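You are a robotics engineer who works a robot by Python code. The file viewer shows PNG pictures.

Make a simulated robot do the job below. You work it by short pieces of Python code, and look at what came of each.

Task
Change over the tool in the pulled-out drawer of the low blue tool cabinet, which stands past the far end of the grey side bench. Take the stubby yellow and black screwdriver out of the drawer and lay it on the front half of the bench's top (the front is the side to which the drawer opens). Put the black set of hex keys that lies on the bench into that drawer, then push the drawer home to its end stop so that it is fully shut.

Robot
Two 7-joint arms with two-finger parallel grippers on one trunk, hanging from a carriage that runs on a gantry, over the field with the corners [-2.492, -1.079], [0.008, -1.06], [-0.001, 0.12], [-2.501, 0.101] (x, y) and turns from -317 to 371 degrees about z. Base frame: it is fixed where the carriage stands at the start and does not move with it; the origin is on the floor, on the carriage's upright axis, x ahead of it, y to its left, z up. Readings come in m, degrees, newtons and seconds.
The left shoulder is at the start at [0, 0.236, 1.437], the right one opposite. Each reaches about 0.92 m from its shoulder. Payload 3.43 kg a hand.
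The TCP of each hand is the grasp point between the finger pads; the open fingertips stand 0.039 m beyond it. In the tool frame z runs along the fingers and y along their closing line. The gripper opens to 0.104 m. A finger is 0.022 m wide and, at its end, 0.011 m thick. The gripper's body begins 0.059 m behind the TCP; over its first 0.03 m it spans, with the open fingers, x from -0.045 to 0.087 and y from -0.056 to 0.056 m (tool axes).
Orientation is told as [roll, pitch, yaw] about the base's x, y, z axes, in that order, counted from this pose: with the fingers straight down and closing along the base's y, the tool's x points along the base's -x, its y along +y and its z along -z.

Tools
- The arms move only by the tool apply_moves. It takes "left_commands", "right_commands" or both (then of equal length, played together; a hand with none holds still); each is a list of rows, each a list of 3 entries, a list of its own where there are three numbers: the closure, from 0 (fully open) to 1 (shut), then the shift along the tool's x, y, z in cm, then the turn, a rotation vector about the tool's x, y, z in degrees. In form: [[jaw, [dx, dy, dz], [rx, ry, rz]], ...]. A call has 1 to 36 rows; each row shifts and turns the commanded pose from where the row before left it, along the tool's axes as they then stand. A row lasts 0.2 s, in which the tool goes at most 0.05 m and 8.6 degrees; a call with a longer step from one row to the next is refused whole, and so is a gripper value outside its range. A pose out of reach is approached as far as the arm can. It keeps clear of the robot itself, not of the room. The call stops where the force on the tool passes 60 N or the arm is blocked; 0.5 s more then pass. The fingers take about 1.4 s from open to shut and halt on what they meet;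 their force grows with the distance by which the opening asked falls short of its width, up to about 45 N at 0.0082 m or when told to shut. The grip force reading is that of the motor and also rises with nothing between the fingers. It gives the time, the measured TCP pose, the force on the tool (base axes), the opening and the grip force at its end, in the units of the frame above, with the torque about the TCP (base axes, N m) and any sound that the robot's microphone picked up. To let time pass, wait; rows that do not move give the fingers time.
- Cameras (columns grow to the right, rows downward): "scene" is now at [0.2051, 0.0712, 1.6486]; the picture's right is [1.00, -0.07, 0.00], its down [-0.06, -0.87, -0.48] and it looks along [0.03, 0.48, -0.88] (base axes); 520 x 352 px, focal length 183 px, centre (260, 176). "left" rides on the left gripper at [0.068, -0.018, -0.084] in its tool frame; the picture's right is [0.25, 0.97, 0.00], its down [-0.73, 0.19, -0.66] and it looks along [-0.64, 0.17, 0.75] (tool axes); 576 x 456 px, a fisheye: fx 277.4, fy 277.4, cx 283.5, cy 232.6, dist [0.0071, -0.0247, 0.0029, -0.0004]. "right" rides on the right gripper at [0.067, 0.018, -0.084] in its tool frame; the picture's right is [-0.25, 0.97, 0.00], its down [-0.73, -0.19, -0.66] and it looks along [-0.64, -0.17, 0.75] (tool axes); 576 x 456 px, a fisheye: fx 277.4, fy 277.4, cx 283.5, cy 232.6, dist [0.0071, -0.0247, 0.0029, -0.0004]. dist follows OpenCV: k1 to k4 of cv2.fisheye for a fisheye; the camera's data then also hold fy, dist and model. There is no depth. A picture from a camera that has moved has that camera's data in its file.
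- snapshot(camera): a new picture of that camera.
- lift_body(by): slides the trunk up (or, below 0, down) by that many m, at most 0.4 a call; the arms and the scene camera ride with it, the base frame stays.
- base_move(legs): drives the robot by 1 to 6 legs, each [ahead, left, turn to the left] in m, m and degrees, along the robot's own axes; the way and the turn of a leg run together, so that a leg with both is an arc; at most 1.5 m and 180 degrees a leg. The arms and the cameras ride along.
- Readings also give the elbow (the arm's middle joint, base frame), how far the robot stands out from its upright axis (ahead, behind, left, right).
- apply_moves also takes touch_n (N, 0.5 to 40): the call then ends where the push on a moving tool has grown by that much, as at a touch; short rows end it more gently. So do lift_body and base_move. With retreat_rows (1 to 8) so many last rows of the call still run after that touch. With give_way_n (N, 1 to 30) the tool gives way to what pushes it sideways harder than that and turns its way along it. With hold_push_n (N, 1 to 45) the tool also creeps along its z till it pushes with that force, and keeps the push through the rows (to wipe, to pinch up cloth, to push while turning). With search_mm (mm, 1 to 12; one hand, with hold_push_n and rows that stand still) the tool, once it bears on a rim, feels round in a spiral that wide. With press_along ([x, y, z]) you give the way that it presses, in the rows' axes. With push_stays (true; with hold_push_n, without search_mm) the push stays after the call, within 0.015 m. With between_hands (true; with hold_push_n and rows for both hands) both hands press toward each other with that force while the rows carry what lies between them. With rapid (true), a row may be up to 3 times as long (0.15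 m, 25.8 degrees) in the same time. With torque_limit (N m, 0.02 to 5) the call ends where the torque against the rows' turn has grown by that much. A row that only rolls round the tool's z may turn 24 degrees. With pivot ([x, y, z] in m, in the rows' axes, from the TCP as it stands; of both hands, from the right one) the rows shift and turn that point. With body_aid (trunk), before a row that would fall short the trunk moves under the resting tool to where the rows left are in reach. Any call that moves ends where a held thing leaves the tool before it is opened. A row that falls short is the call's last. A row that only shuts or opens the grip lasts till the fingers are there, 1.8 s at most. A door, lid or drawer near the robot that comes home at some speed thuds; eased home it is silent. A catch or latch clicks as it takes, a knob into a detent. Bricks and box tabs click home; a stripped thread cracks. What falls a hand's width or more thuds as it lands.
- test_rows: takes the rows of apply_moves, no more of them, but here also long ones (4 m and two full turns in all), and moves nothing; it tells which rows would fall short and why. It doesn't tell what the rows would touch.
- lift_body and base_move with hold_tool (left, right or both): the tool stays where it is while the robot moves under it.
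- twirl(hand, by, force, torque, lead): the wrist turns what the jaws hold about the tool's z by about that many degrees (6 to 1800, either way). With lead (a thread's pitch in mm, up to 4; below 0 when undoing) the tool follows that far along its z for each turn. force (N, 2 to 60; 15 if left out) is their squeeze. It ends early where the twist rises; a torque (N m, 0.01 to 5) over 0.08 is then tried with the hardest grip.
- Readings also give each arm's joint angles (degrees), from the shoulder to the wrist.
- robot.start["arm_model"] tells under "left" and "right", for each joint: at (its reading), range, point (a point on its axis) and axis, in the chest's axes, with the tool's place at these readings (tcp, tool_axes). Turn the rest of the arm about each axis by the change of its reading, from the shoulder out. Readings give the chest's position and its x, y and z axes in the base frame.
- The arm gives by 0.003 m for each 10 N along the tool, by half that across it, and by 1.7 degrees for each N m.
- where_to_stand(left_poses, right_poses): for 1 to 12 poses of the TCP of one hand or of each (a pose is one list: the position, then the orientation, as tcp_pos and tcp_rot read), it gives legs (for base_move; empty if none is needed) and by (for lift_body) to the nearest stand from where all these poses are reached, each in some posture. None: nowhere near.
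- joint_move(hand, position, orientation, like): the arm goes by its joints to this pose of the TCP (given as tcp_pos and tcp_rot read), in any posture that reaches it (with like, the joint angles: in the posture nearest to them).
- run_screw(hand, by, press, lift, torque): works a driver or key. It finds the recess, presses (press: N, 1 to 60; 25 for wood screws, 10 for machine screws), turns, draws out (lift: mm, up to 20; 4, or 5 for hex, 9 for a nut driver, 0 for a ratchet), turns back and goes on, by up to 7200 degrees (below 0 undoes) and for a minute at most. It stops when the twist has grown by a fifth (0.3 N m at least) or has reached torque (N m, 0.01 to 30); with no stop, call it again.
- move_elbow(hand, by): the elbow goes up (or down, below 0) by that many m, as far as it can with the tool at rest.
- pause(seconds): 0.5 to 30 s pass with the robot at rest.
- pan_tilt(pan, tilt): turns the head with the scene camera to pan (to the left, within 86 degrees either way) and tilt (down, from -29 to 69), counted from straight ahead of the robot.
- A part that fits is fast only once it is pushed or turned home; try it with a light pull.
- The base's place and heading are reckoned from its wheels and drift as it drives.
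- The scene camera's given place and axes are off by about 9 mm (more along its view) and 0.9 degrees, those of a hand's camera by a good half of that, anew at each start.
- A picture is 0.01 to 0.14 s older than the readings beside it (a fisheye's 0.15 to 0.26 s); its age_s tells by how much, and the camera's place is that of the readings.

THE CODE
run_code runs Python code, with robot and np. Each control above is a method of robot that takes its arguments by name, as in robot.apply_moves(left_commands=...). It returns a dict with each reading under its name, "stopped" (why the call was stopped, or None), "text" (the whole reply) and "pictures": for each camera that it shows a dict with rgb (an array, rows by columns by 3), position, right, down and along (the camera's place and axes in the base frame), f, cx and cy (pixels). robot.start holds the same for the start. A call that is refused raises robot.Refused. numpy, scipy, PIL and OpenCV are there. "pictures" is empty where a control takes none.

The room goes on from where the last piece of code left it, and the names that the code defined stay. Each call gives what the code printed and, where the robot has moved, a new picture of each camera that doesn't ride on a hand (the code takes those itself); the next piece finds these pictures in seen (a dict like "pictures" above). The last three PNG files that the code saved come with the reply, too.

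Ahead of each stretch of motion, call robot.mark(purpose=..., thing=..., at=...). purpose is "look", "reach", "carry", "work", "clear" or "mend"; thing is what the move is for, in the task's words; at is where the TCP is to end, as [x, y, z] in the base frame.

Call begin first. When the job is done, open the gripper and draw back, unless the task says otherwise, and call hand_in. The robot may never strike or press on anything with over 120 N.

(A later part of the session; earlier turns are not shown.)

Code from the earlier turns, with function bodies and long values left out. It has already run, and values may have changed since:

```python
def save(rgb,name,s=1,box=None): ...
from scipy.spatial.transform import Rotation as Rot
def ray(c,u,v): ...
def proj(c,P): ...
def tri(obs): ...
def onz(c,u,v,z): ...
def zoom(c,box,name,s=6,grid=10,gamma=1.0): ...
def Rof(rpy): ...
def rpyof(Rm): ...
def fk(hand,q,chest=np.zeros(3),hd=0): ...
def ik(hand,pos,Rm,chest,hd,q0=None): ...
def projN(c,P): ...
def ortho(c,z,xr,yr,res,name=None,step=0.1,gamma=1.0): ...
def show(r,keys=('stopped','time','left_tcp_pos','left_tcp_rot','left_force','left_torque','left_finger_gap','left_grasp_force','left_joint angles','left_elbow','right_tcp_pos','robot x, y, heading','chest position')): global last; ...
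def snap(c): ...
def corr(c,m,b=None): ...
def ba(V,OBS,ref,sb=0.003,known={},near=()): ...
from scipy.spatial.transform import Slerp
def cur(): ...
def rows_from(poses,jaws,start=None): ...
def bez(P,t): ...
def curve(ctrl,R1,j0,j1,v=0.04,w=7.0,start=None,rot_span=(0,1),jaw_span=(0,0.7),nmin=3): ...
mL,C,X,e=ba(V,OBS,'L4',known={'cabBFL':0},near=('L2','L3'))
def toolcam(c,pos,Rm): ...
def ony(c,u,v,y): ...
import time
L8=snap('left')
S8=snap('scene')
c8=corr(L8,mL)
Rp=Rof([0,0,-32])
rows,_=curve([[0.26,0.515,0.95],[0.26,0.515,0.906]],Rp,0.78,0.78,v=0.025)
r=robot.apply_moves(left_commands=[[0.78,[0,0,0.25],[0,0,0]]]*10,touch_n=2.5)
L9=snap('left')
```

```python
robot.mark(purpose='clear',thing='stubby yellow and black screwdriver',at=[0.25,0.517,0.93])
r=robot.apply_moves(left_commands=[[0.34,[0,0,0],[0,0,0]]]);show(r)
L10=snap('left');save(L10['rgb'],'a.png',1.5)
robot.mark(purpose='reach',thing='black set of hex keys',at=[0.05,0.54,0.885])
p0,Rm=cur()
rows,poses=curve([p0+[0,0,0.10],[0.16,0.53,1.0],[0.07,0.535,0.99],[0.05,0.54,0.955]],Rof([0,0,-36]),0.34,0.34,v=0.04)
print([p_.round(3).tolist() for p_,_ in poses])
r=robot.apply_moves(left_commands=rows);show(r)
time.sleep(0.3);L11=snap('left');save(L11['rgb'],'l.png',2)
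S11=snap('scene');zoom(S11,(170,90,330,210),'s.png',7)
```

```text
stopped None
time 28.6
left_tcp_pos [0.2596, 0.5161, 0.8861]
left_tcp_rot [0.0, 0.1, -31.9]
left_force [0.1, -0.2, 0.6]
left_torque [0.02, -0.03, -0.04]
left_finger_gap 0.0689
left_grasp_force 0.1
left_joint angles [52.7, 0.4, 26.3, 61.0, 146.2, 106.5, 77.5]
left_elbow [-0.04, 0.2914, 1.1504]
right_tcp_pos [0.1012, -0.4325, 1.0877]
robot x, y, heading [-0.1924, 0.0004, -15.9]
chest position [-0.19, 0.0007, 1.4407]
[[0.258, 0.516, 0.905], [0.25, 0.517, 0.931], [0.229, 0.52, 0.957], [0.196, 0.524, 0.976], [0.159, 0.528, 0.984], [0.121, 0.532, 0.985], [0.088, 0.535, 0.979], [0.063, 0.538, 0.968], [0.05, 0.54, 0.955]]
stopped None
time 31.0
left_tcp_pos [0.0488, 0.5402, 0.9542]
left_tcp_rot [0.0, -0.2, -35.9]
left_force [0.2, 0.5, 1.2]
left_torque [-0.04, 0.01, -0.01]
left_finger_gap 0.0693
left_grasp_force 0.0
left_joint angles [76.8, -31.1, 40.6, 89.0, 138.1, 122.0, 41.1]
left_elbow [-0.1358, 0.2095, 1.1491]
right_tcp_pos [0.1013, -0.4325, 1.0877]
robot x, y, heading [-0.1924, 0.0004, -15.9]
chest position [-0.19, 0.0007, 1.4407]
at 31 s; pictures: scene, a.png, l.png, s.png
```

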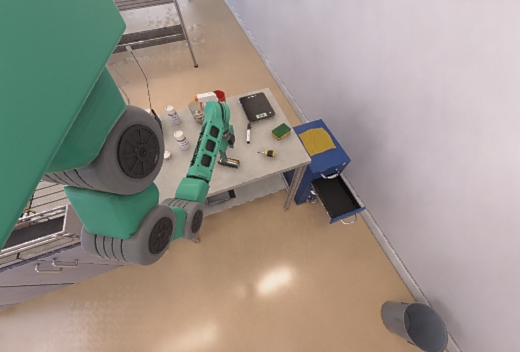

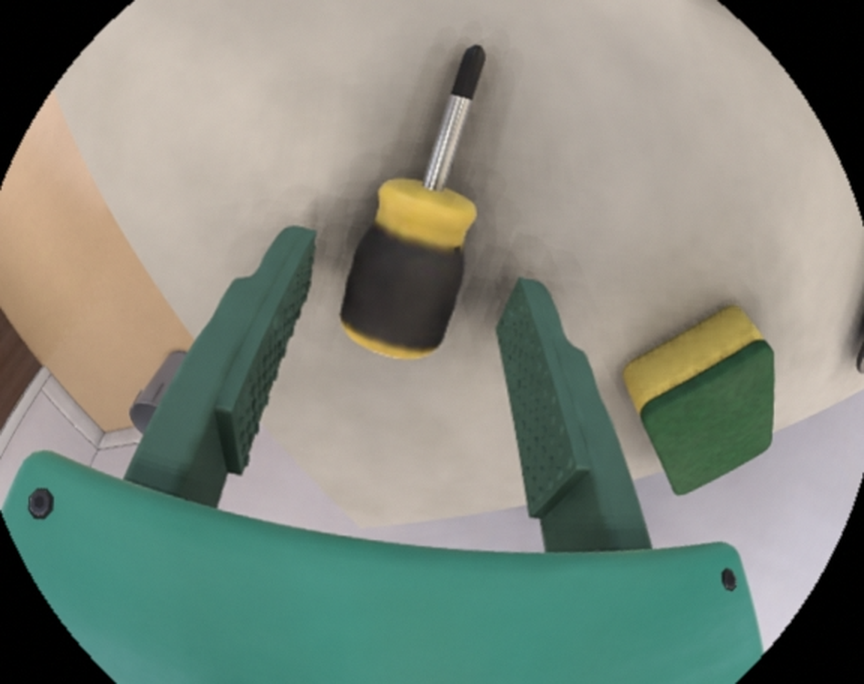

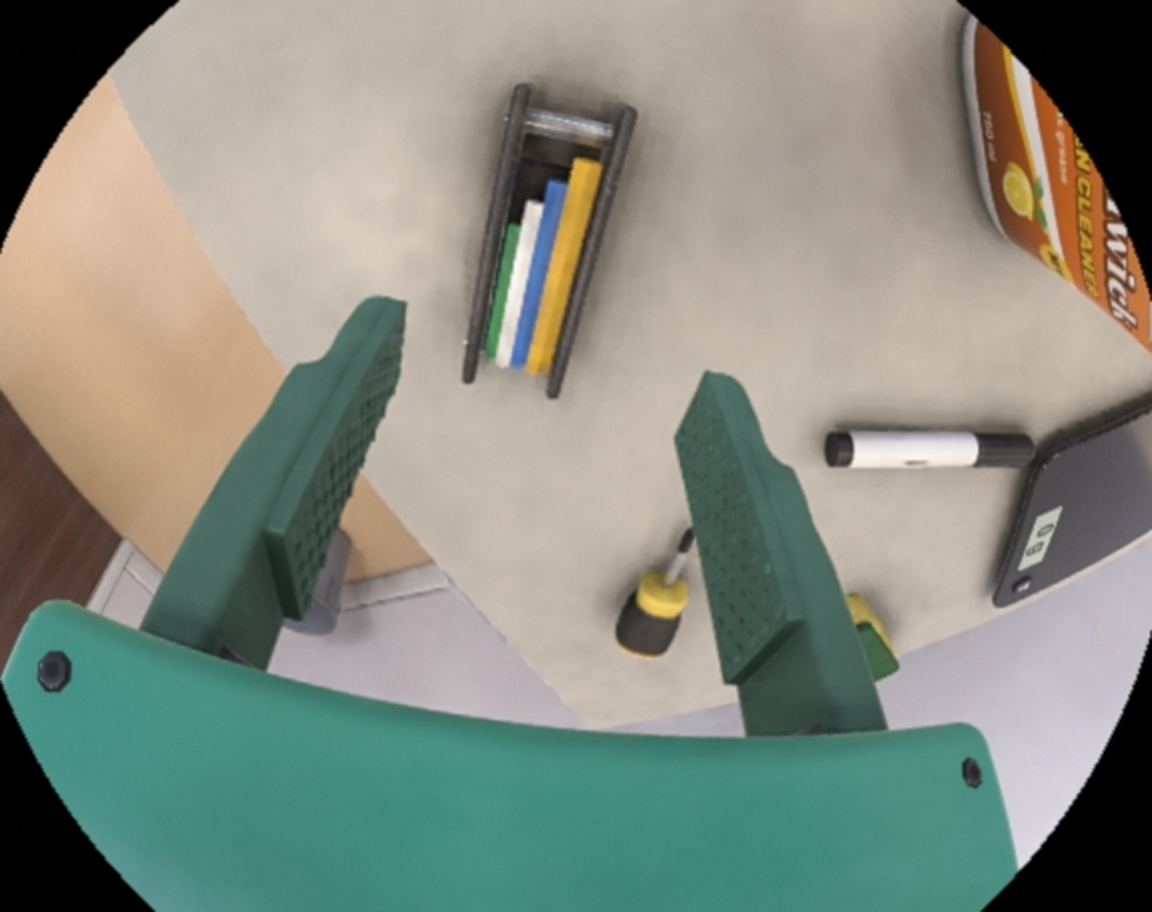

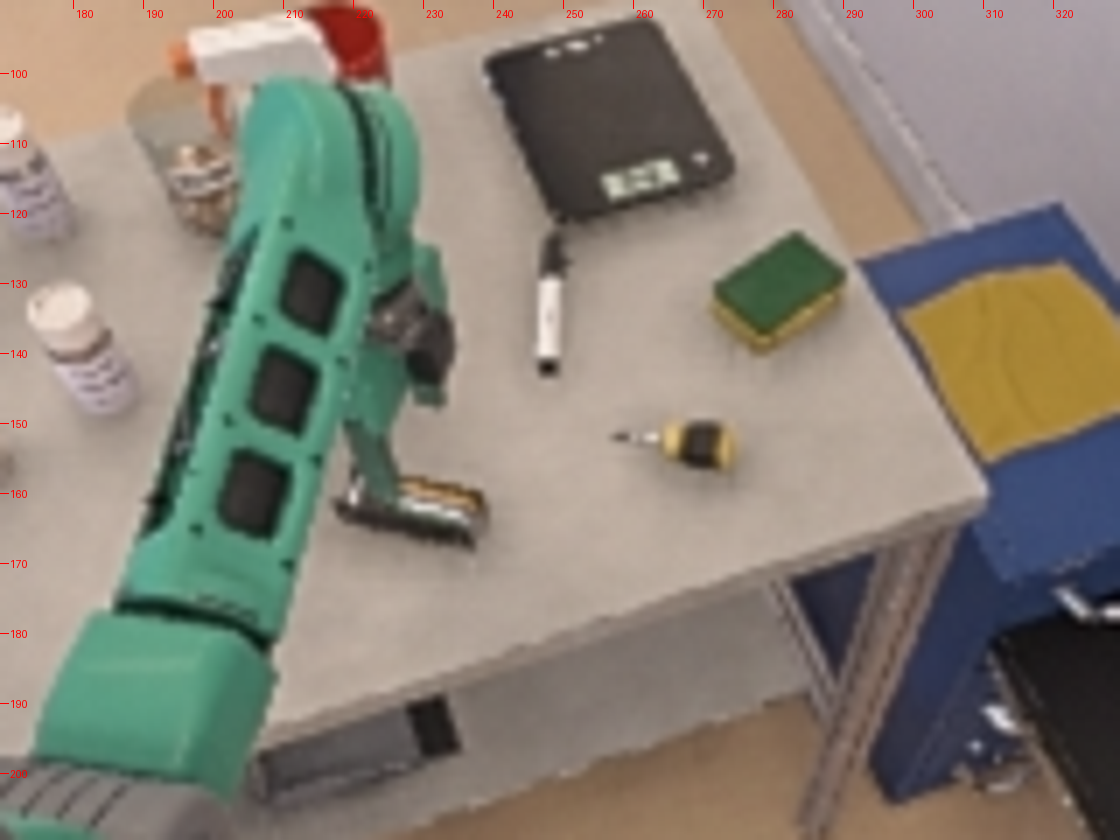

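```python
c11=corr(L11,mL)
for z in (0.852,0.858):
    P4=np.array([onz(c11,u,v,z) for u,v in ((262,42),(315,53),(234,191),(276.5,199))])
    d=(P4[2]+P4[3]-P4[0]-P4[1])/2
    print(z,P4.tolist(),P4.mean(0),np.degrees(np.arctan2(d[1],d[0])),np.linalg.norm(d),np.linalg.norm(P4[0]-P4[1]),np.linalg.norm(P4[2]-P4[3]))
print('sd',onz(c11,324,308,0.858))
```

```text
0.852 [[-0.0137, 0.5524, 0.852], [0.0051, 0.5803, 0.852], [0.0805, 0.4874, 0.852], [0.1002, 0.5156, 0.852]] [0.043025 0.533925 0.852   ] -34.41722017312314 0.11473510796613219 0.033642978465052736 0.03439956395072468
0.858 [[-0.0136, 0.5529, 0.858], [0.0045, 0.5798, 0.858], [0.0775, 0.49, 0.858], [0.0965, 0.5173, 0.858]] [0.041225 0.535    0.858   ] -34.40613797196646 0.11096257251884531 0.03242252303569236 0.033260938050512036
sd [0.2549 0.5109 0.858 ]
at 31 s; pictures: none, as the robot has not moved
```

```python
Rh=Rof([0,0,-34.4]);ph=np.array([0.044,0.5338,0.8835])
robot.mark(purpose='reach',thing='black set of hex keys',at=ph.round(3).tolist())
rows,_=curve([ph+[0,0,0.04],ph],Rh,0.34,0.40,v=0.02,rot_span=(0,0.6))
r=robot.apply_moves(left_commands=rows);show(r)
if r['stopped'] is None and np.linalg.norm(r['left_force'])<6:
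    r=robot.apply_moves(left_commands=[[0.76,[0,0,0],[0,0,0]]]);show(r)
time.sleep(0.3);L12=snap('left');save(L12['rgb'],'l.png',2)
```

```text
stopped None
time 32.3
left_tcp_pos [0.0447, 0.5334, 0.8856]
left_tcp_rot [-0.3, 0.3, -35.0]
left_force [0.0, 0.6, -0.2]
left_torque [0.0, 0.0, 0.01]
left_finger_gap 0.0628
left_grasp_force 0.0
left_joint angles [76.6, -28.0, 32.8, 84.5, 144.7, 108.9, 49.4]
left_elbow [-0.1347, 0.2072, 1.1421]
right_tcp_pos [0.1012, -0.4326, 1.0878]
robot x, y, heading [-0.1924, 0.0004, -15.9]
chest position [-0.19, 0.0006, 1.4407]
stopped None
time 33.7
left_tcp_pos [0.0447, 0.5333, 0.8855]
left_tcp_rot [-0.2, 0.3, -35.0]
left_force [-0.2, -0.4, 0.4]
left_torque [0.02, -0.01, 0.04]
left_finger_gap 0.0359
left_grasp_force 44.9
left_joint angles [76.6, -28.0, 32.8, 84.5, 144.7, 108.8, 49.5]
left_elbow [-0.1347, 0.2072, 1.1421]
right_tcp_pos [0.1012, -0.4326, 1.0878]
robot x, y, heading [-0.1924, 0.0004, -15.9]
chest position [-0.19, 0.0007, 1.4407]
at 34 s; pictures: scene, l.png
```

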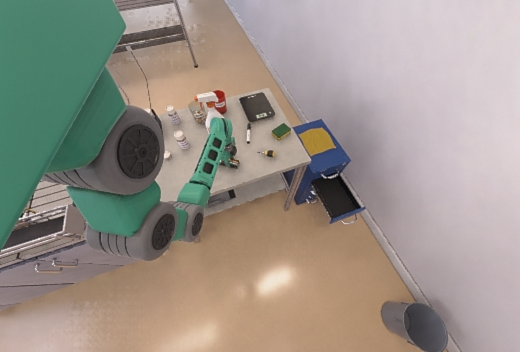

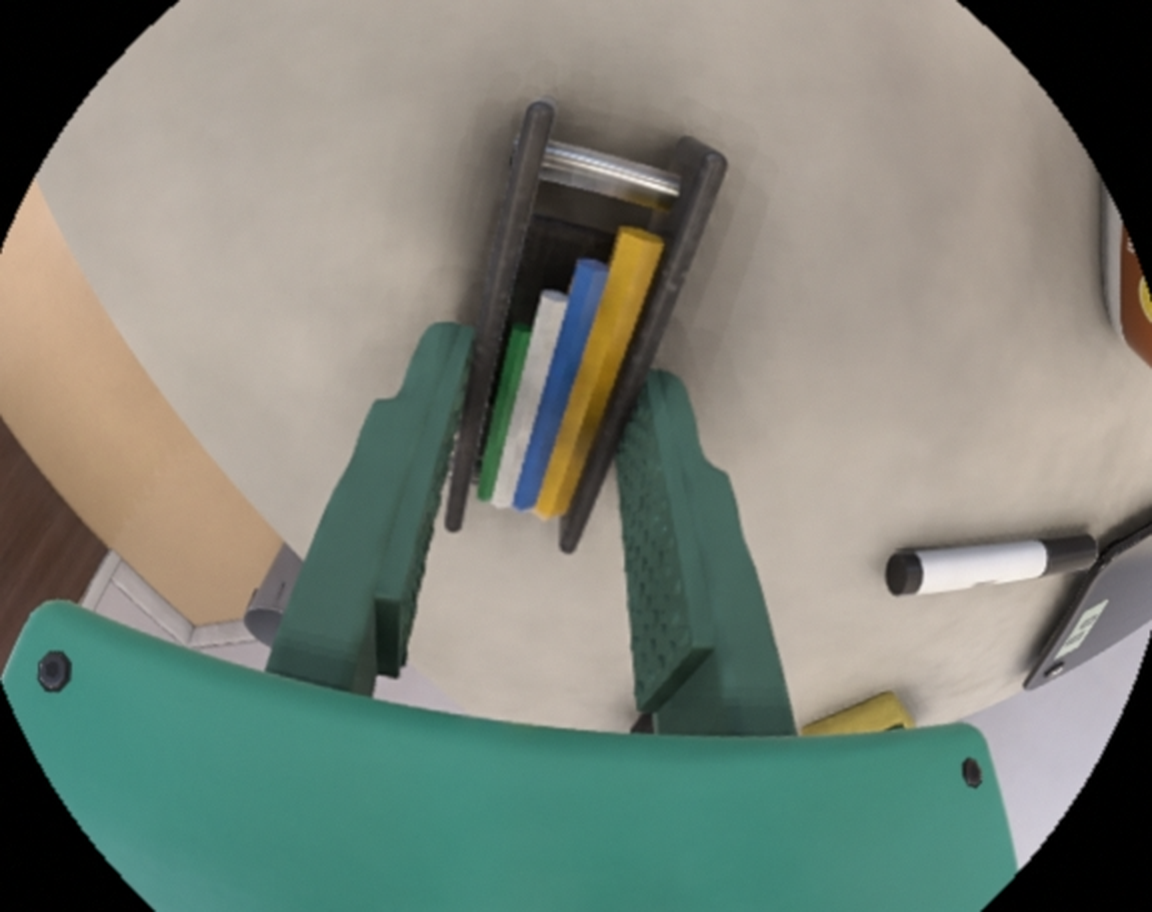

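```python
def Raxes(z,x):
    z=np.array(z,float);z/=np.linalg.norm(z);x=np.array(x,float);x-=z*(x@z);x/=np.linalg.norm(x);return np.array([x,np.cross(z,x),z]).T
a=np.radians(25)
zt=np.array([0,np.cos(a),-np.sin(a)])
for b,hd,zc in (((-0.003,-0.03),-65,1.04),((-0.003,-0.03),-65,1.07)):
  ch=np.array([b[0],b[1],zc])
  for name,Rpl,Rpu in (('camtop',Rof([0,0,-90]),Raxes(zt,[0,0,1])),('camside',Rof([0,0,0]),Raxes(zt,[-1,0,0]))):
    print(b,hd,zc,name);q=[76.6,-35,50,88,135,126,40]
    sl=Slerp([0,1],Rot.from_matrix([Rpl,Rpu]))
    seq=[((0.556,0.142,0.60),Rof([0,0,-84])),((0.67,0.26,0.465),Rpl),((0.67,0.24,0.57),Rpl),((0.67,0.12,0.59),sl(0.4).as_matrix()),((0.67,0.05,0.55),sl(0.8).as_matrix())]+[(np.array([0.671,y,0.47])-0.039*zt,Rpu) for y in (0.11,0.2,0.3,0.44)]
    for P_,R_ in seq:
        q,e=ik('left',np.array(P_),R_,ch,hd,q);print('  ',np.round(P_,3),q,e,fk('left',q,ch,hd)[0][[3,5]].round(2).tolist())
```

```text
(-0.003, -0.03) -65 1.04 camtop
   [0.556 0.142 0.6  ] [ 76.8 -37.6  51.9  89.  133.1 129.8  37.3] 0.0 [[0.19, 0.07, 0.76], [0.56, 0.14, 0.81]]
   [0.67  0.26  0.465] [ 87.5   3.9  27.6  51.9 149.1 100.3  36.5] 0.0 [[0.33, 0.12, 0.76], [0.67, 0.26, 0.68]]
   [0.67 0.24 0.57] [ 85.3  -5.2  41.6  61.3 138.6 120.8  28.3] 0.0 [[0.32, 0.11, 0.77], [0.67, 0.24, 0.78]]
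   [0.67 0.12 0.59] [ 59.6 -12.1  44.   66.6 110.2 124.4  47.6] 0.0 [[0.29, 0.06, 0.76], [0.67, 0.03, 0.78]]
   [0.67 0.05 0.55] [ 42.7   1.7  33.1  48.   85.4 128.8  63.7] 0.0 [[0.33, 0.02, 0.77], [0.67, -0.12, 0.68]]
   [0.671 0.075 0.486] [ 42.6  19.3  14.2  30.9  81.2 120.4  81.6] 0.0 [[0.37, 0.0, 0.77], [0.67, -0.12, 0.58]]
   [0.671 0.165 0.486] [ 52.8  10.   18.1  39.5  81.7 110.8  79.5] 0.0 [[0.34, 0.04, 0.76], [0.67, -0.03, 0.58]]
   [0.671 0.265 0.486] [65.1  7.  18.6 42.9 83.8 97.2 80. ] 0.0 [[0.33, 0.07, 0.75], [0.67, 0.07, 0.58]]
   [0.671 0.405 0.486] [82.  13.9 14.7 38.3 86.2 77.8 83.4] 0.0 [[0.35, 0.11, 0.76], [0.67, 0.21, 0.58]]
(-0.003, -0.03) -65 1.04 camside
   [0.556 0.142 0.6  ] [ 76.8 -37.6  51.9  89.  133.1 129.8  37.3] 0.0 [[0.19, 0.07, 0.76], [0.56, 0.14, 0.81]]
   [0.67  0.26  0.465] [ 87.5   5.2  24.1  54.7 148.7 101.2 126.2] 0.0 [[0.33, 0.12, 0.76], [0.67, 0.26, 0.68]]
   [0.67 0.24 0.57] [ 85.3  -3.6  37.7  64.4 137.9 122.1 117.5] 0.0 [[0.32, 0.11, 0.77], [0.67, 0.24, 0.78]]
   [0.67 0.12 0.59] [ 59.6 -10.4  40.   69.6 109.4 125.6 136.6] 0.0 [[0.29, 0.06, 0.76], [0.67, 0.03, 0.78]]
   [0.67 0.05 0.55] [ 42.6   2.8  29.7  50.9  84.8 129.6 152.6] 0.0 [[0.33, 0.02, 0.76], [0.67, -0.12, 0.68]]
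   [0.671 0.075 0.486] [ 42.6  19.9  12.   33.1  80.9 120.8 170.9] 0.0 [[0.37, 0.0, 0.77], [0.67, -0.12, 0.58]]
   [0.671 0.165 0.486] [ 52.8  10.8  15.4  41.8  81.5 111.1 168.9] 0.0 [[0.34, 0.04, 0.75], [0.67, -0.03, 0.58]]
   [0.671 0.265 0.486] [ 65.1   8.   15.8  45.2  83.8  97.5 169.5] 0.0 [[0.33, 0.07, 0.75], [0.67, 0.07, 0.58]]
   [0.671 0.405 0.486] [ 82.   16.5   7.5  44.2  86.6  78.2 172. ] 0.0 [[0.35, 0.11, 0.75], [0.67, 0.21, 0.58]]
(-0.003, -0.03) -65 1.07 camtop
   [0.556 0.142 0.6  ] [ 76.8 -36.   47.9  87.7 136.9 123.8  41. ] 0.0 [[0.19, 0.06, 0.79], [0.56, 0.14, 0.81]]
   [0.67  0.26  0.465] [ 87.5   7.4  22.9  48.5 151.6  94.4  39.1] 0.0 [[0.34, 0.12, 0.79], [0.67, 0.26, 0.68]]
   [0.67 0.24 0.57] [ 85.3  -3.3  37.   60.4 141.6 115.4  31.3] 0.0 [[0.32, 0.11, 0.79], [0.67, 0.24, 0.78]]
   [0.67 0.12 0.59] [ 59.6 -10.1  39.1  66.  113.3 119.5  52.1] 0.0 [[0.29, 0.06, 0.79], [0.67, 0.03, 0.78]]
   [0.67 0.05 0.55] [ 42.7   5.6  27.   46.   88.9 124.3  69.6] 0.0 [[0.34, 0.02, 0.79], [0.67, -0.12, 0.68]]
   [0.671 0.075 0.486] [ 42.6  32.3   0.4  23.5  85.5 113.8  92.2] 0.0 [[0.4, -0.01, 0.82], [0.67, -0.12, 0.58]]
   [0.671 0.165 0.486] [ 52.8  18.9   6.9  36.2  83.5 107.1  86.3] 0.0 [[0.36, 0.04, 0.79], [0.67, -0.03, 0.58]]
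   [0.671 0.265 0.486] [65.1 15.3  7.8 40.1 84.2 94.5 86.1] 0.0 [[0.35, 0.07, 0.78], [0.67, 0.07, 0.58]]
   [0.671 0.405 0.486] [82.  23.6  3.4 33.6 84.2 75.5 90.9] 0.0 [[0.37, 0.12, 0.79], [0.67, 0.21, 0.58]]
(-0.003, -0.03) -65 1.07 camside
   [0.556 0.142 0.6  ] [ 76.8 -36.   47.9  87.7 136.9 123.8  41. ] 0.0 [[0.19, 0.06, 0.79], [0.56, 0.14, 0.81]]
   [0.67  0.26  0.465] [ 87.5   8.5  20.   50.9 151.4  95.  128.8] 0.0 [[0.33, 0.12, 0.79], [0.67, 0.26, 0.68]]
   [0.67 0.24 0.57] [ 85.3  -2.   33.7  63.1 141.1 116.4 120.8] 0.0 [[0.32, 0.11, 0.79], [0.67, 0.24, 0.78]]
   [0.67 0.12 0.59] [ 59.6  -8.6  35.7  68.6 112.7 120.4 141.3] 0.0 [[0.29, 0.06, 0.78], [0.67, 0.03, 0.78]]
   [0.67 0.05 0.55] [ 42.6   6.6  24.2  48.4  88.4 124.9 158.8] 0.0 [[0.33, 0.02, 0.79], [0.67, -0.12, 0.68]]
   [0.671 0.075 0.486] [ 42.7  31.1 -13.   45.8  82.6 119.  172. ] 1.33 [[0.37, 0.01, 0.79], [0.67, -0.12, 0.59]]
   [0.671 0.165 0.486] [ 52.8  25.8 -13.   52.3  83.  108.9 172. ] 0.581 [[0.35, 0.04, 0.78], [0.67, -0.03, 0.58]]
   [0.671 0.265 0.486] [ 65.1  23.2 -13.   56.2  84.6  95.9 172. ] 0.608 [[0.34, 0.07, 0.77], [0.67, 0.07, 0.58]]
   [0.671 0.405 0.486] [ 82.2  26.5 -13.   53.1  88.   76.8 172. ] 1.563 [[0.35, 0.11, 0.78], [0.67, 0.21, 0.59]]
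at 34 s; pictures: none, as the robot has not moved
```

```python
robot.mark(purpose='carry',thing='black set of hex keys',at=[0.67,0.26,0.465])
p0,Rm=cur()
rows,_=curve([p0+[0,0,0.07],[0.06,0.535,1.015]],Rof([0,0,-38]),0.76,0.76,v=0.035,rot_span=(0.3,1))
r=robot.apply_moves(left_commands=rows);show(r)
ok=r['stopped'] is None and r['left_finger_gap']>0.03
if ok:
    r=robot.base_move(legs=[[0.1653,0.1003,-49.1]]);show(r)
    time.sleep(0.3);L13=snap('left');S13=snap('scene')
    if r['stopped'] is None and r['left_tcp_pos'][1]<0.2:
        r=robot.lift_body(by=-0.40);show(r)
time.sleep(0.3);L14=snap('left');S14=snap('scene')
save(L13['rgb'],'a.png',1.5);save(L14['rgb'],'l.png',2);save(S14['rgb'],'s.png',3)
```

```text
stopped None
time 35.2
left_tcp_pos [0.0608, 0.5345, 1.0137]
left_tcp_rot [0.4, -0.2, -37.8]
left_force [-0.9, 0.8, -2.1]
left_torque [-0.04, -0.01, 0.01]
left_finger_gap 0.0359
left_grasp_force 44.9
left_joint angles [74.8, -33.6, 47.2, 92.6, 130.3, 134.2, 33.6]
left_elbow [-0.1311, 0.2128, 1.1608]
right_tcp_pos [0.1011, -0.4327, 1.0878]
robot x, y, heading [-0.1924, 0.0004, -15.9]
chest position [-0.1901, 0.0005, 1.4407]
stopped None
time 38.0
left_tcp_pos [0.5553, 0.1375, 1.014]
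left_tcp_rot [0.5, -0.1, -86.1]
left_force [0.1, -0.1, -1.8]
left_torque [-0.01, -0.04, 0.03]
left_finger_gap 0.0359
left_grasp_force 44.8
left_joint angles [74.8, -33.6, 47.2, 92.6, 130.4, 134.2, 33.7]
left_elbow [0.1874, 0.0731, 1.1592]
right_tcp_pos [-0.1407, -0.5346, 1.0856]
robot x, y, heading [-0.0083, -0.0282, -64.6]
chest position [-0.0097, -0.0291, 1.4413]
stopped None
time 43.5
left_tcp_pos [0.5572, 0.1376, 0.6143]
left_tcp_rot [0.4, 0.0, -86.3]
left_force [0.0, -0.9, -2.4]
left_torque [-0.05, 0.03, -0.01]
left_finger_gap 0.0359
left_grasp_force 44.8
left_joint angles [74.8, -32.8, 45.9, 93.1, 130.4, 134.1, 33.7]
left_elbow [0.1903, 0.072, 0.7588]
right_tcp_pos [-0.1408, -0.5345, 0.6867]
robot x, y, heading [-0.0081, -0.0283, -64.6]
chest position [-0.0087, -0.0281, 1.0443]
at 43 s; pictures: scene, a.png, l.png, s.png
```

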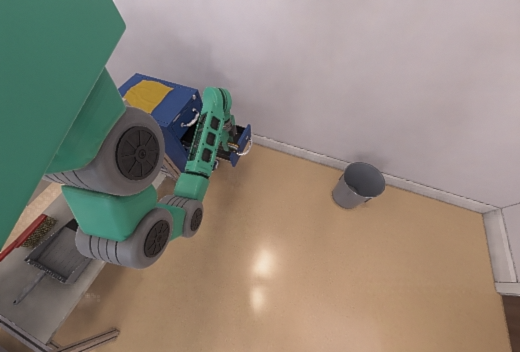

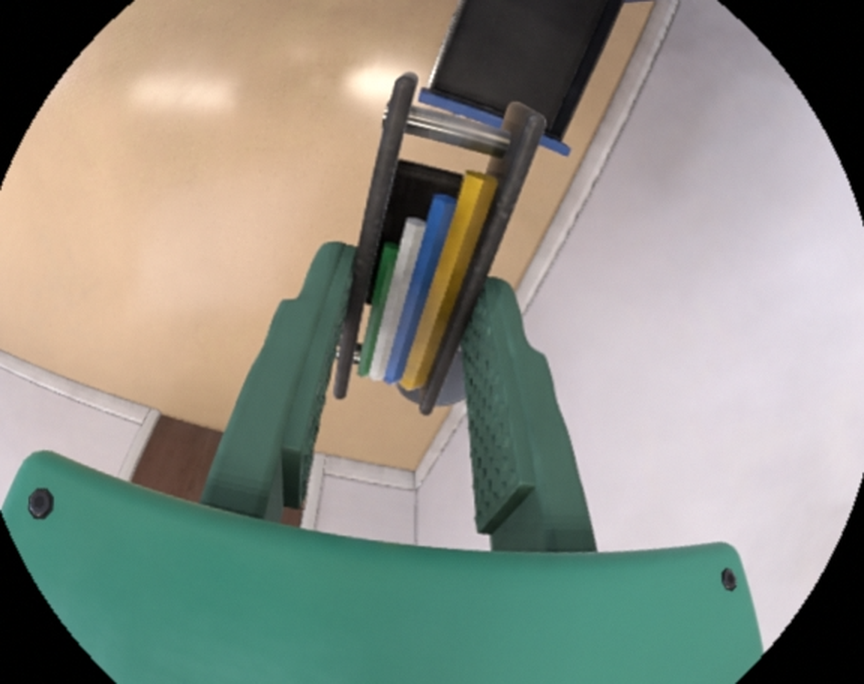

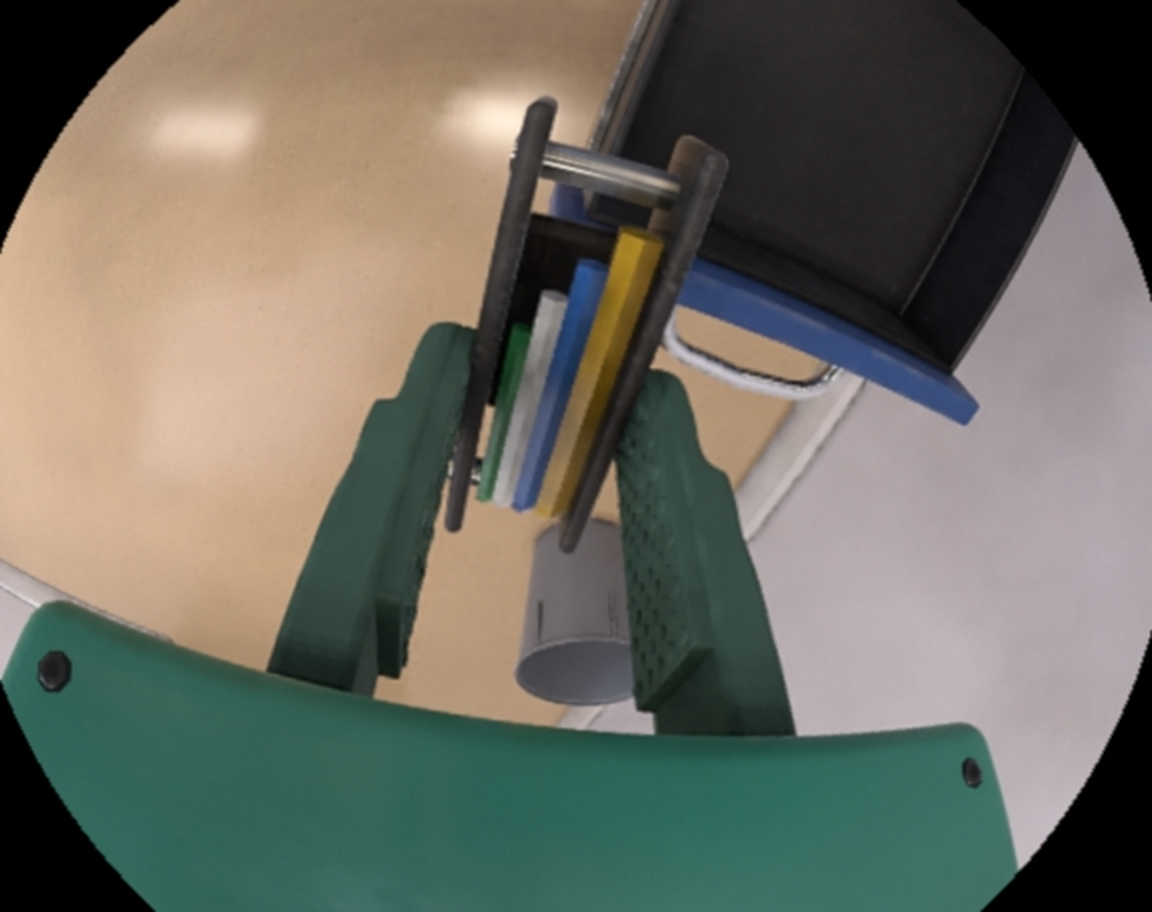

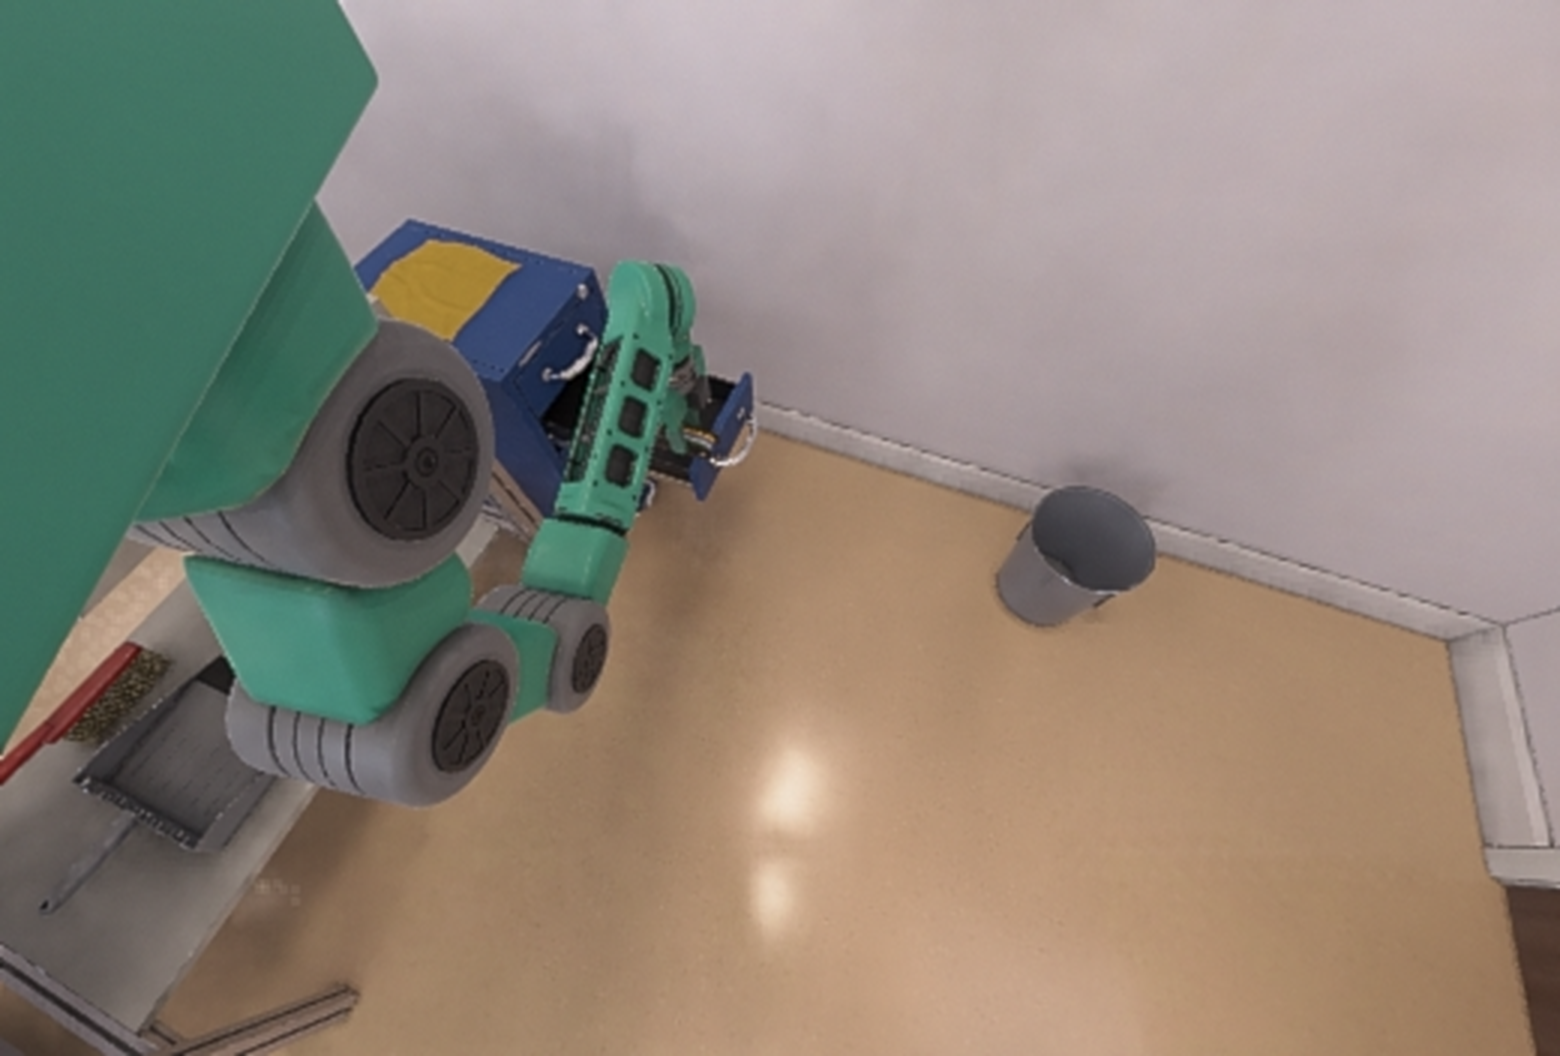

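```python
c14=corr(L14,mL)
print('drTR',onz(c14,483,212,0.497),'flo',onz(c14,450,158,0.418),onz(c14,511,37,0.418),'leftwall',onz(c14,322,0,0.478),onz(c14,294,72,0.478))
for z in (0.45,0.46): print('bar',z,onz(c14,370,189,z),onz(c14,416,186,z))
print(tri([(c14,483,212),(corr(L13,mL),378,103)]))
zoom(S14,(150,70,280,180),'s.png',8,gamma=0.8)
```

```text
drTR [0.789  0.1327 0.497 ] flo [0.7713 0.1513 0.418 ] [0.7713 0.3387 0.418 ] leftwall [0.5558 0.238  0.478 ] [0.5559 0.1758 0.478 ]
bar 0.45 [0.6748 0.0867 0.45  ] [0.7244 0.1098 0.45  ]
bar 0.46 [0.6692 0.0914 0.46  ] [0.7168 0.1135 0.46  ]
(array([0.7837, 0.1345, 0.5013]), [0.0004, 0.0004])
at 43 s; pictures: s.png
```

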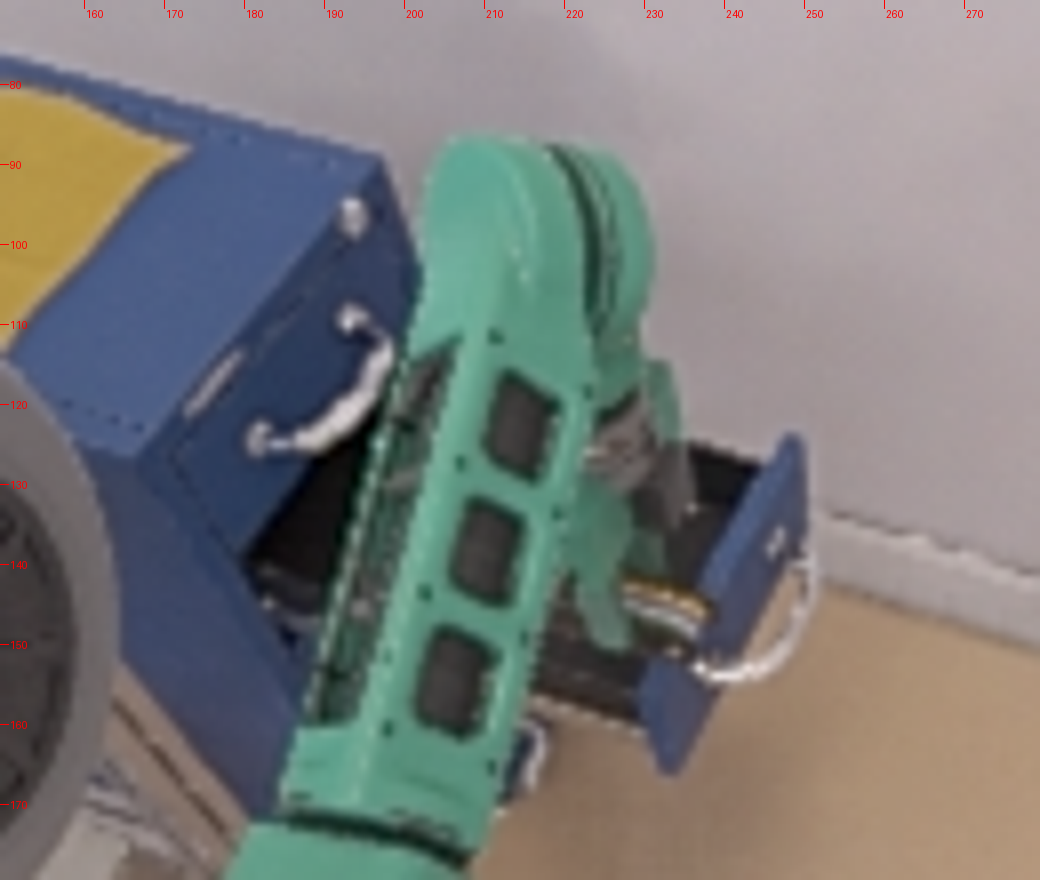

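```python
Rd=Rof([0,0,-90])
robot.mark(purpose='carry',thing='black set of hex keys',at=[0.67,0.25,0.463])
rows,poses=curve([[0.63,0.22,0.615],[0.67,0.25,0.60],[0.67,0.25,0.55],[0.67,0.25,0.474]],Rd,0.76,0.76,v=0.032)
print([p_.round(3).tolist() for p_,_ in poses]);print(robot.test_rows(left_commands=rows)['text'])
r=robot.apply_moves(left_commands=rows);show(r)
if r['stopped'] is None:
    r=robot.apply_moves(left_commands=[[0.76,[0,0,0.3],[0,0,0]]]*8,touch_n=3);show(r)
time.sleep(0.3);L15=snap('left');save(L15['rgb'],'l.png',2)
```

```text
[[0.566, 0.148, 0.614], [0.58, 0.163, 0.614], [0.596, 0.18, 0.612], [0.615, 0.2, 0.609], [0.635, 0.219, 0.6], [0.653, 0.236, 0.584], [0.664, 0.245, 0.558], [0.669, 0.249, 0.532], [0.67, 0.25, 0.508], [0.67, 0.25, 0.488], [0.67, 0.25, 0.474]]
every row is in reach
stopped None
time 46.2
left_tcp_pos [0.6688, 0.2501, 0.4737]
left_tcp_rot [-0.1, -0.2, -90.0]
left_force [-0.6, -0.6, -1.4]
left_torque [-0.02, 0.0, 0.03]
left_finger_gap 0.0359
left_grasp_force 45.1
left_joint angles [85.2, 5.4, 23.7, 55.6, 148.3, 102.3, 37.3]
left_elbow [0.3202, 0.1163, 0.7614]
right_tcp_pos [-0.1405, -0.5344, 0.6864]
robot x, y, heading [-0.0081, -0.0283, -64.6]
chest position [-0.0085, -0.0281, 1.0443]
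stopped stopped in row 5 (left hand): the force on the tool changed by as much as was asked; the commanded pose now lies on the row's line, as far along as the tool got
time 47.7
left_tcp_pos [0.667, 0.2496, 0.4647]
left_tcp_rot [-0.2, -0.2, -90.0]
left_force [-0.6, 0.4, -1.6]
left_torque [0.01, 0.02, 0.02]
left_finger_gap 0.0359
left_grasp_force 45.1
left_joint angles [85.3, 6.1, 22.6, 54.6, 149.1, 100.5, 38.1]
left_elbow [0.3229, 0.1191, 0.7572]
right_tcp_pos [-0.1406, -0.5345, 0.6863]
robot x, y, heading [-0.0081, -0.0283, -64.6]
chest position [-0.0086, -0.0281, 1.0443]
at 48 s; pictures: scene, l.png
```

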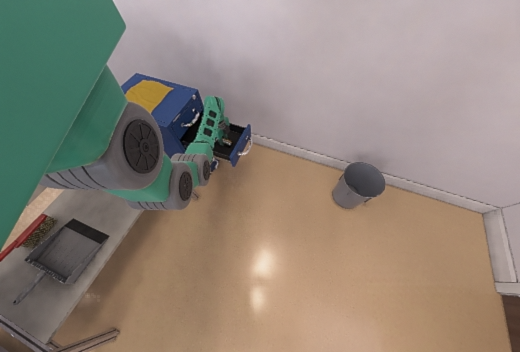

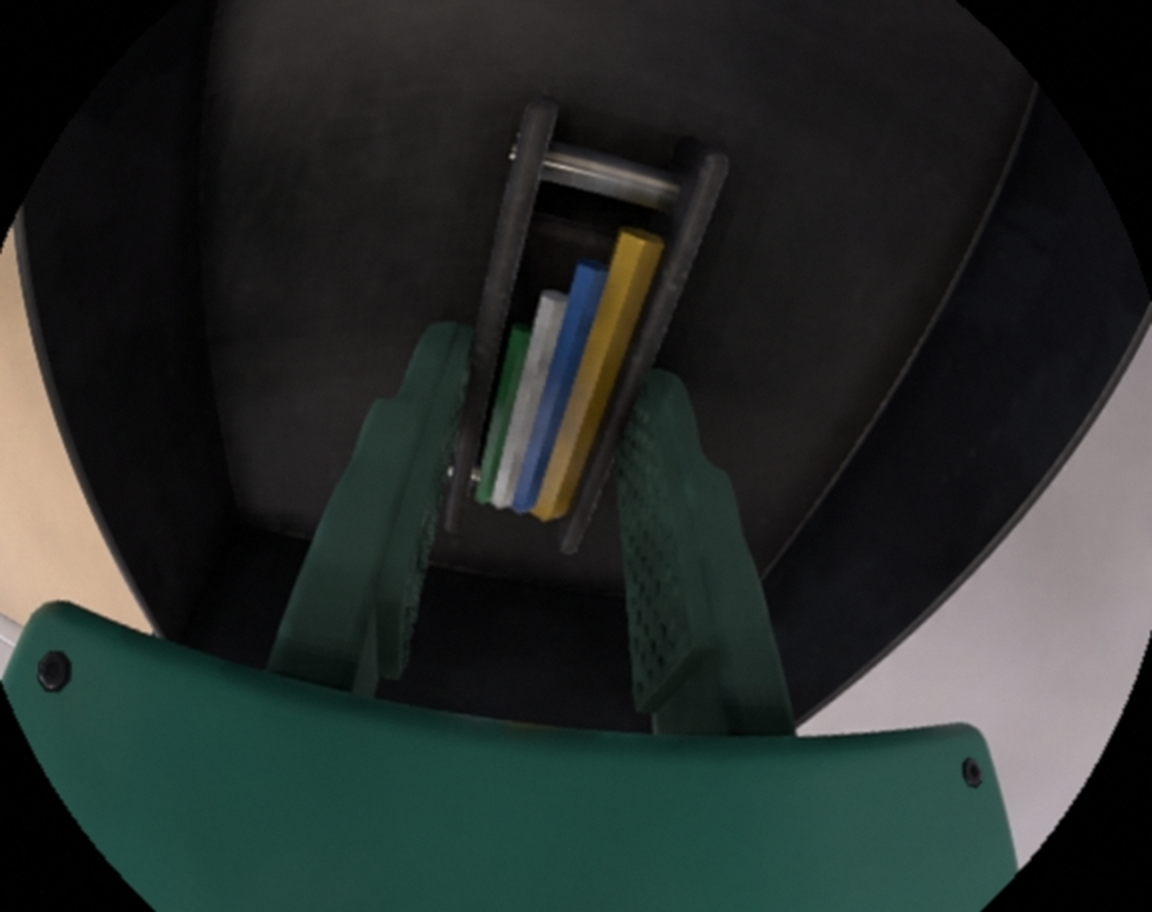

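```python
robot.mark(purpose='clear',thing='black set of hex keys',at=[0.667,0.245,0.55])
r=robot.apply_moves(left_commands=[[0.42,[0,0,0],[0,0,0]]]);show(r)
a=np.radians(27);zt=np.array([0,np.cos(a),-np.sin(a)]);Rpu=Raxes(zt,[0,0,1])
p0,Rm=cur();tip0=p0+0.039*Rm[:,2];tip1=np.array([0.671,0.108,0.486])
_,tp=curve([tip0+[0,0,0.13],[0.669,0.24,0.58],[0.671,0.13,0.59],[0.671,0.075,0.54],tip1],Rpu,0,0,v=0.035,w=7.5,start=(tip0,Rm),rot_span=(0.15,0.95))
poses=[(t-0.039*R_[:,2],R_) for t,R_ in tp];n=len(poses)
jaws=[0.42+0.58*np.clip((t[2]>0.49 or i>n/2)*((i+1)/n-0.25)/0.5,0,1) for i,(t,_) in enumerate(tp)]
rows=rows_from(poses,jaws)
for (t,R_),j,row in zip(tp,jaws,rows): print(t.round(3),round(float(np.degrees(np.arccos(-R_[2,2])))),round(j,2),round(float(np.linalg.norm(row[1])),1))
print(robot.test_rows(left_commands=rows)['text'])
time.sleep(0.2);L16=snap('left');save(L16['rgb'],'l.png',1.5)
```

```text
stopped None
time 48.6
left_tcp_pos [0.6671, 0.2496, 0.4648]
left_tcp_rot [-0.2, -0.2, -90.0]
left_force [0.0, -0.7, 0.4]
left_torque [0.01, 0.0, 0.02]
left_finger_gap 0.0603
left_grasp_force 0.3
left_joint angles [85.3, 6.1, 22.6, 54.6, 149.1, 100.5, 38.1]
left_elbow [0.3229, 0.1191, 0.7572]
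right_tcp_pos [-0.1405, -0.5344, 0.6863]
robot x, y, heading [-0.0081, -0.0283, -64.6]
chest position [-0.0085, -0.0281, 1.0443]
[0.667 0.249 0.438] 0 0.42 1.2
[0.667 0.249 0.455] 0 0.42 1.7
[0.667 0.248 0.476] 1 0.42 2.1
[0.667 0.245 0.499] 7 0.46 2.4
[0.668 0.239 0.524] 13 0.54 2.7
[0.668 0.224 0.547] 20 0.63 2.9
[0.669 0.2   0.561] 27 0.71 3.1
[0.67  0.172 0.565] 35 0.79 3.2
[0.67  0.145 0.561] 42 0.88 3.1
[0.671 0.122 0.55 ] 48 0.96 3.0
[0.671 0.106 0.533] 54 1.0 2.8
[0.671 0.1   0.514] 59 1.0 2.4
[0.671 0.103 0.497] 63 1.0 1.9
[0.671 0.108 0.486] 63 1.0 1.2
every row is in reach
at 49 s; pictures: scene, l.png
```

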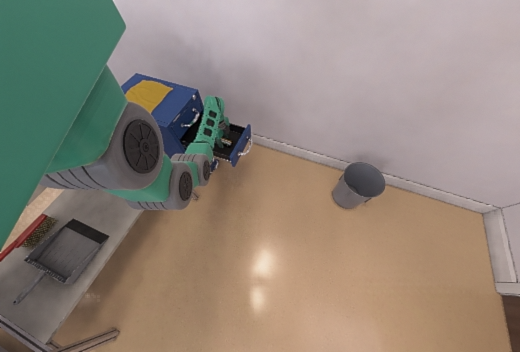

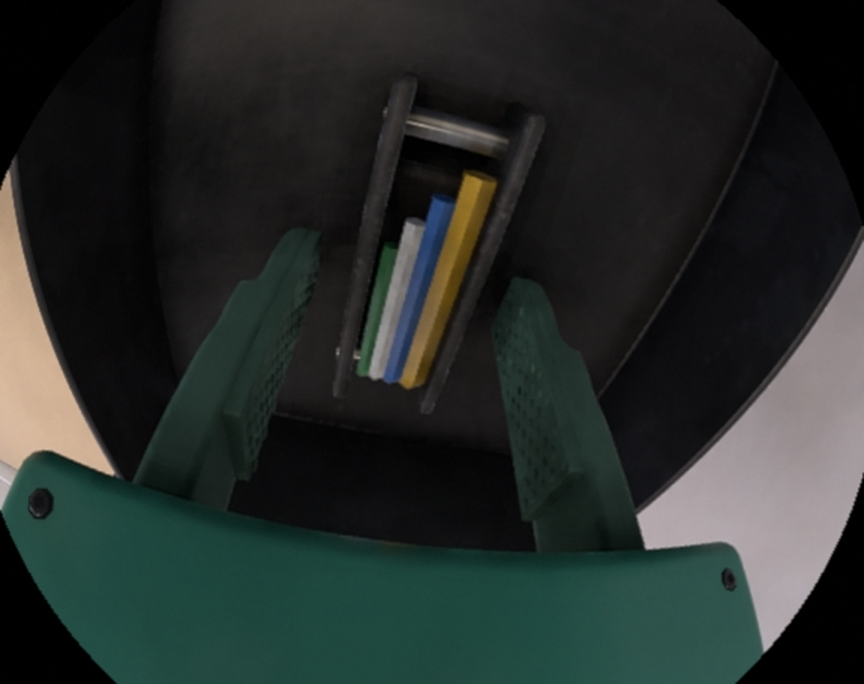

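```python
robot.mark(purpose='reach',thing='pulled-out drawer',at=poses[-1][0].round(3).tolist())
r=robot.apply_moves(left_commands=rows);show(r)
time.sleep(0.3);L17=snap('left');S17=snap('scene');save(L17['rgb'],'l.png',2)
zoom(S17,(150,70,300,200),'s.png',7,gamma=0.8)
```

```text
stopped None
time 52.1
left_tcp_pos [0.6712, 0.0751, 0.5009]
left_tcp_rot [0.6, 63.1, -89.2]
left_force [-0.3, -0.3, 0.4]
left_torque [0.01, 0.01, -0.01]
left_finger_gap 0.0
left_grasp_force 43.8
left_joint angles [42.4, 18.8, 13.6, 35.5, 81.6, 121.5, 78.4]
left_elbow [0.3647, 0.0084, 0.7747]
right_tcp_pos [-0.1406, -0.5345, 0.6863]
robot x, y, heading [-0.0081, -0.0283, -64.6]
chest position [-0.0086, -0.0282, 1.0443]
at 52 s; pictures: scene, l.png, s.png
```

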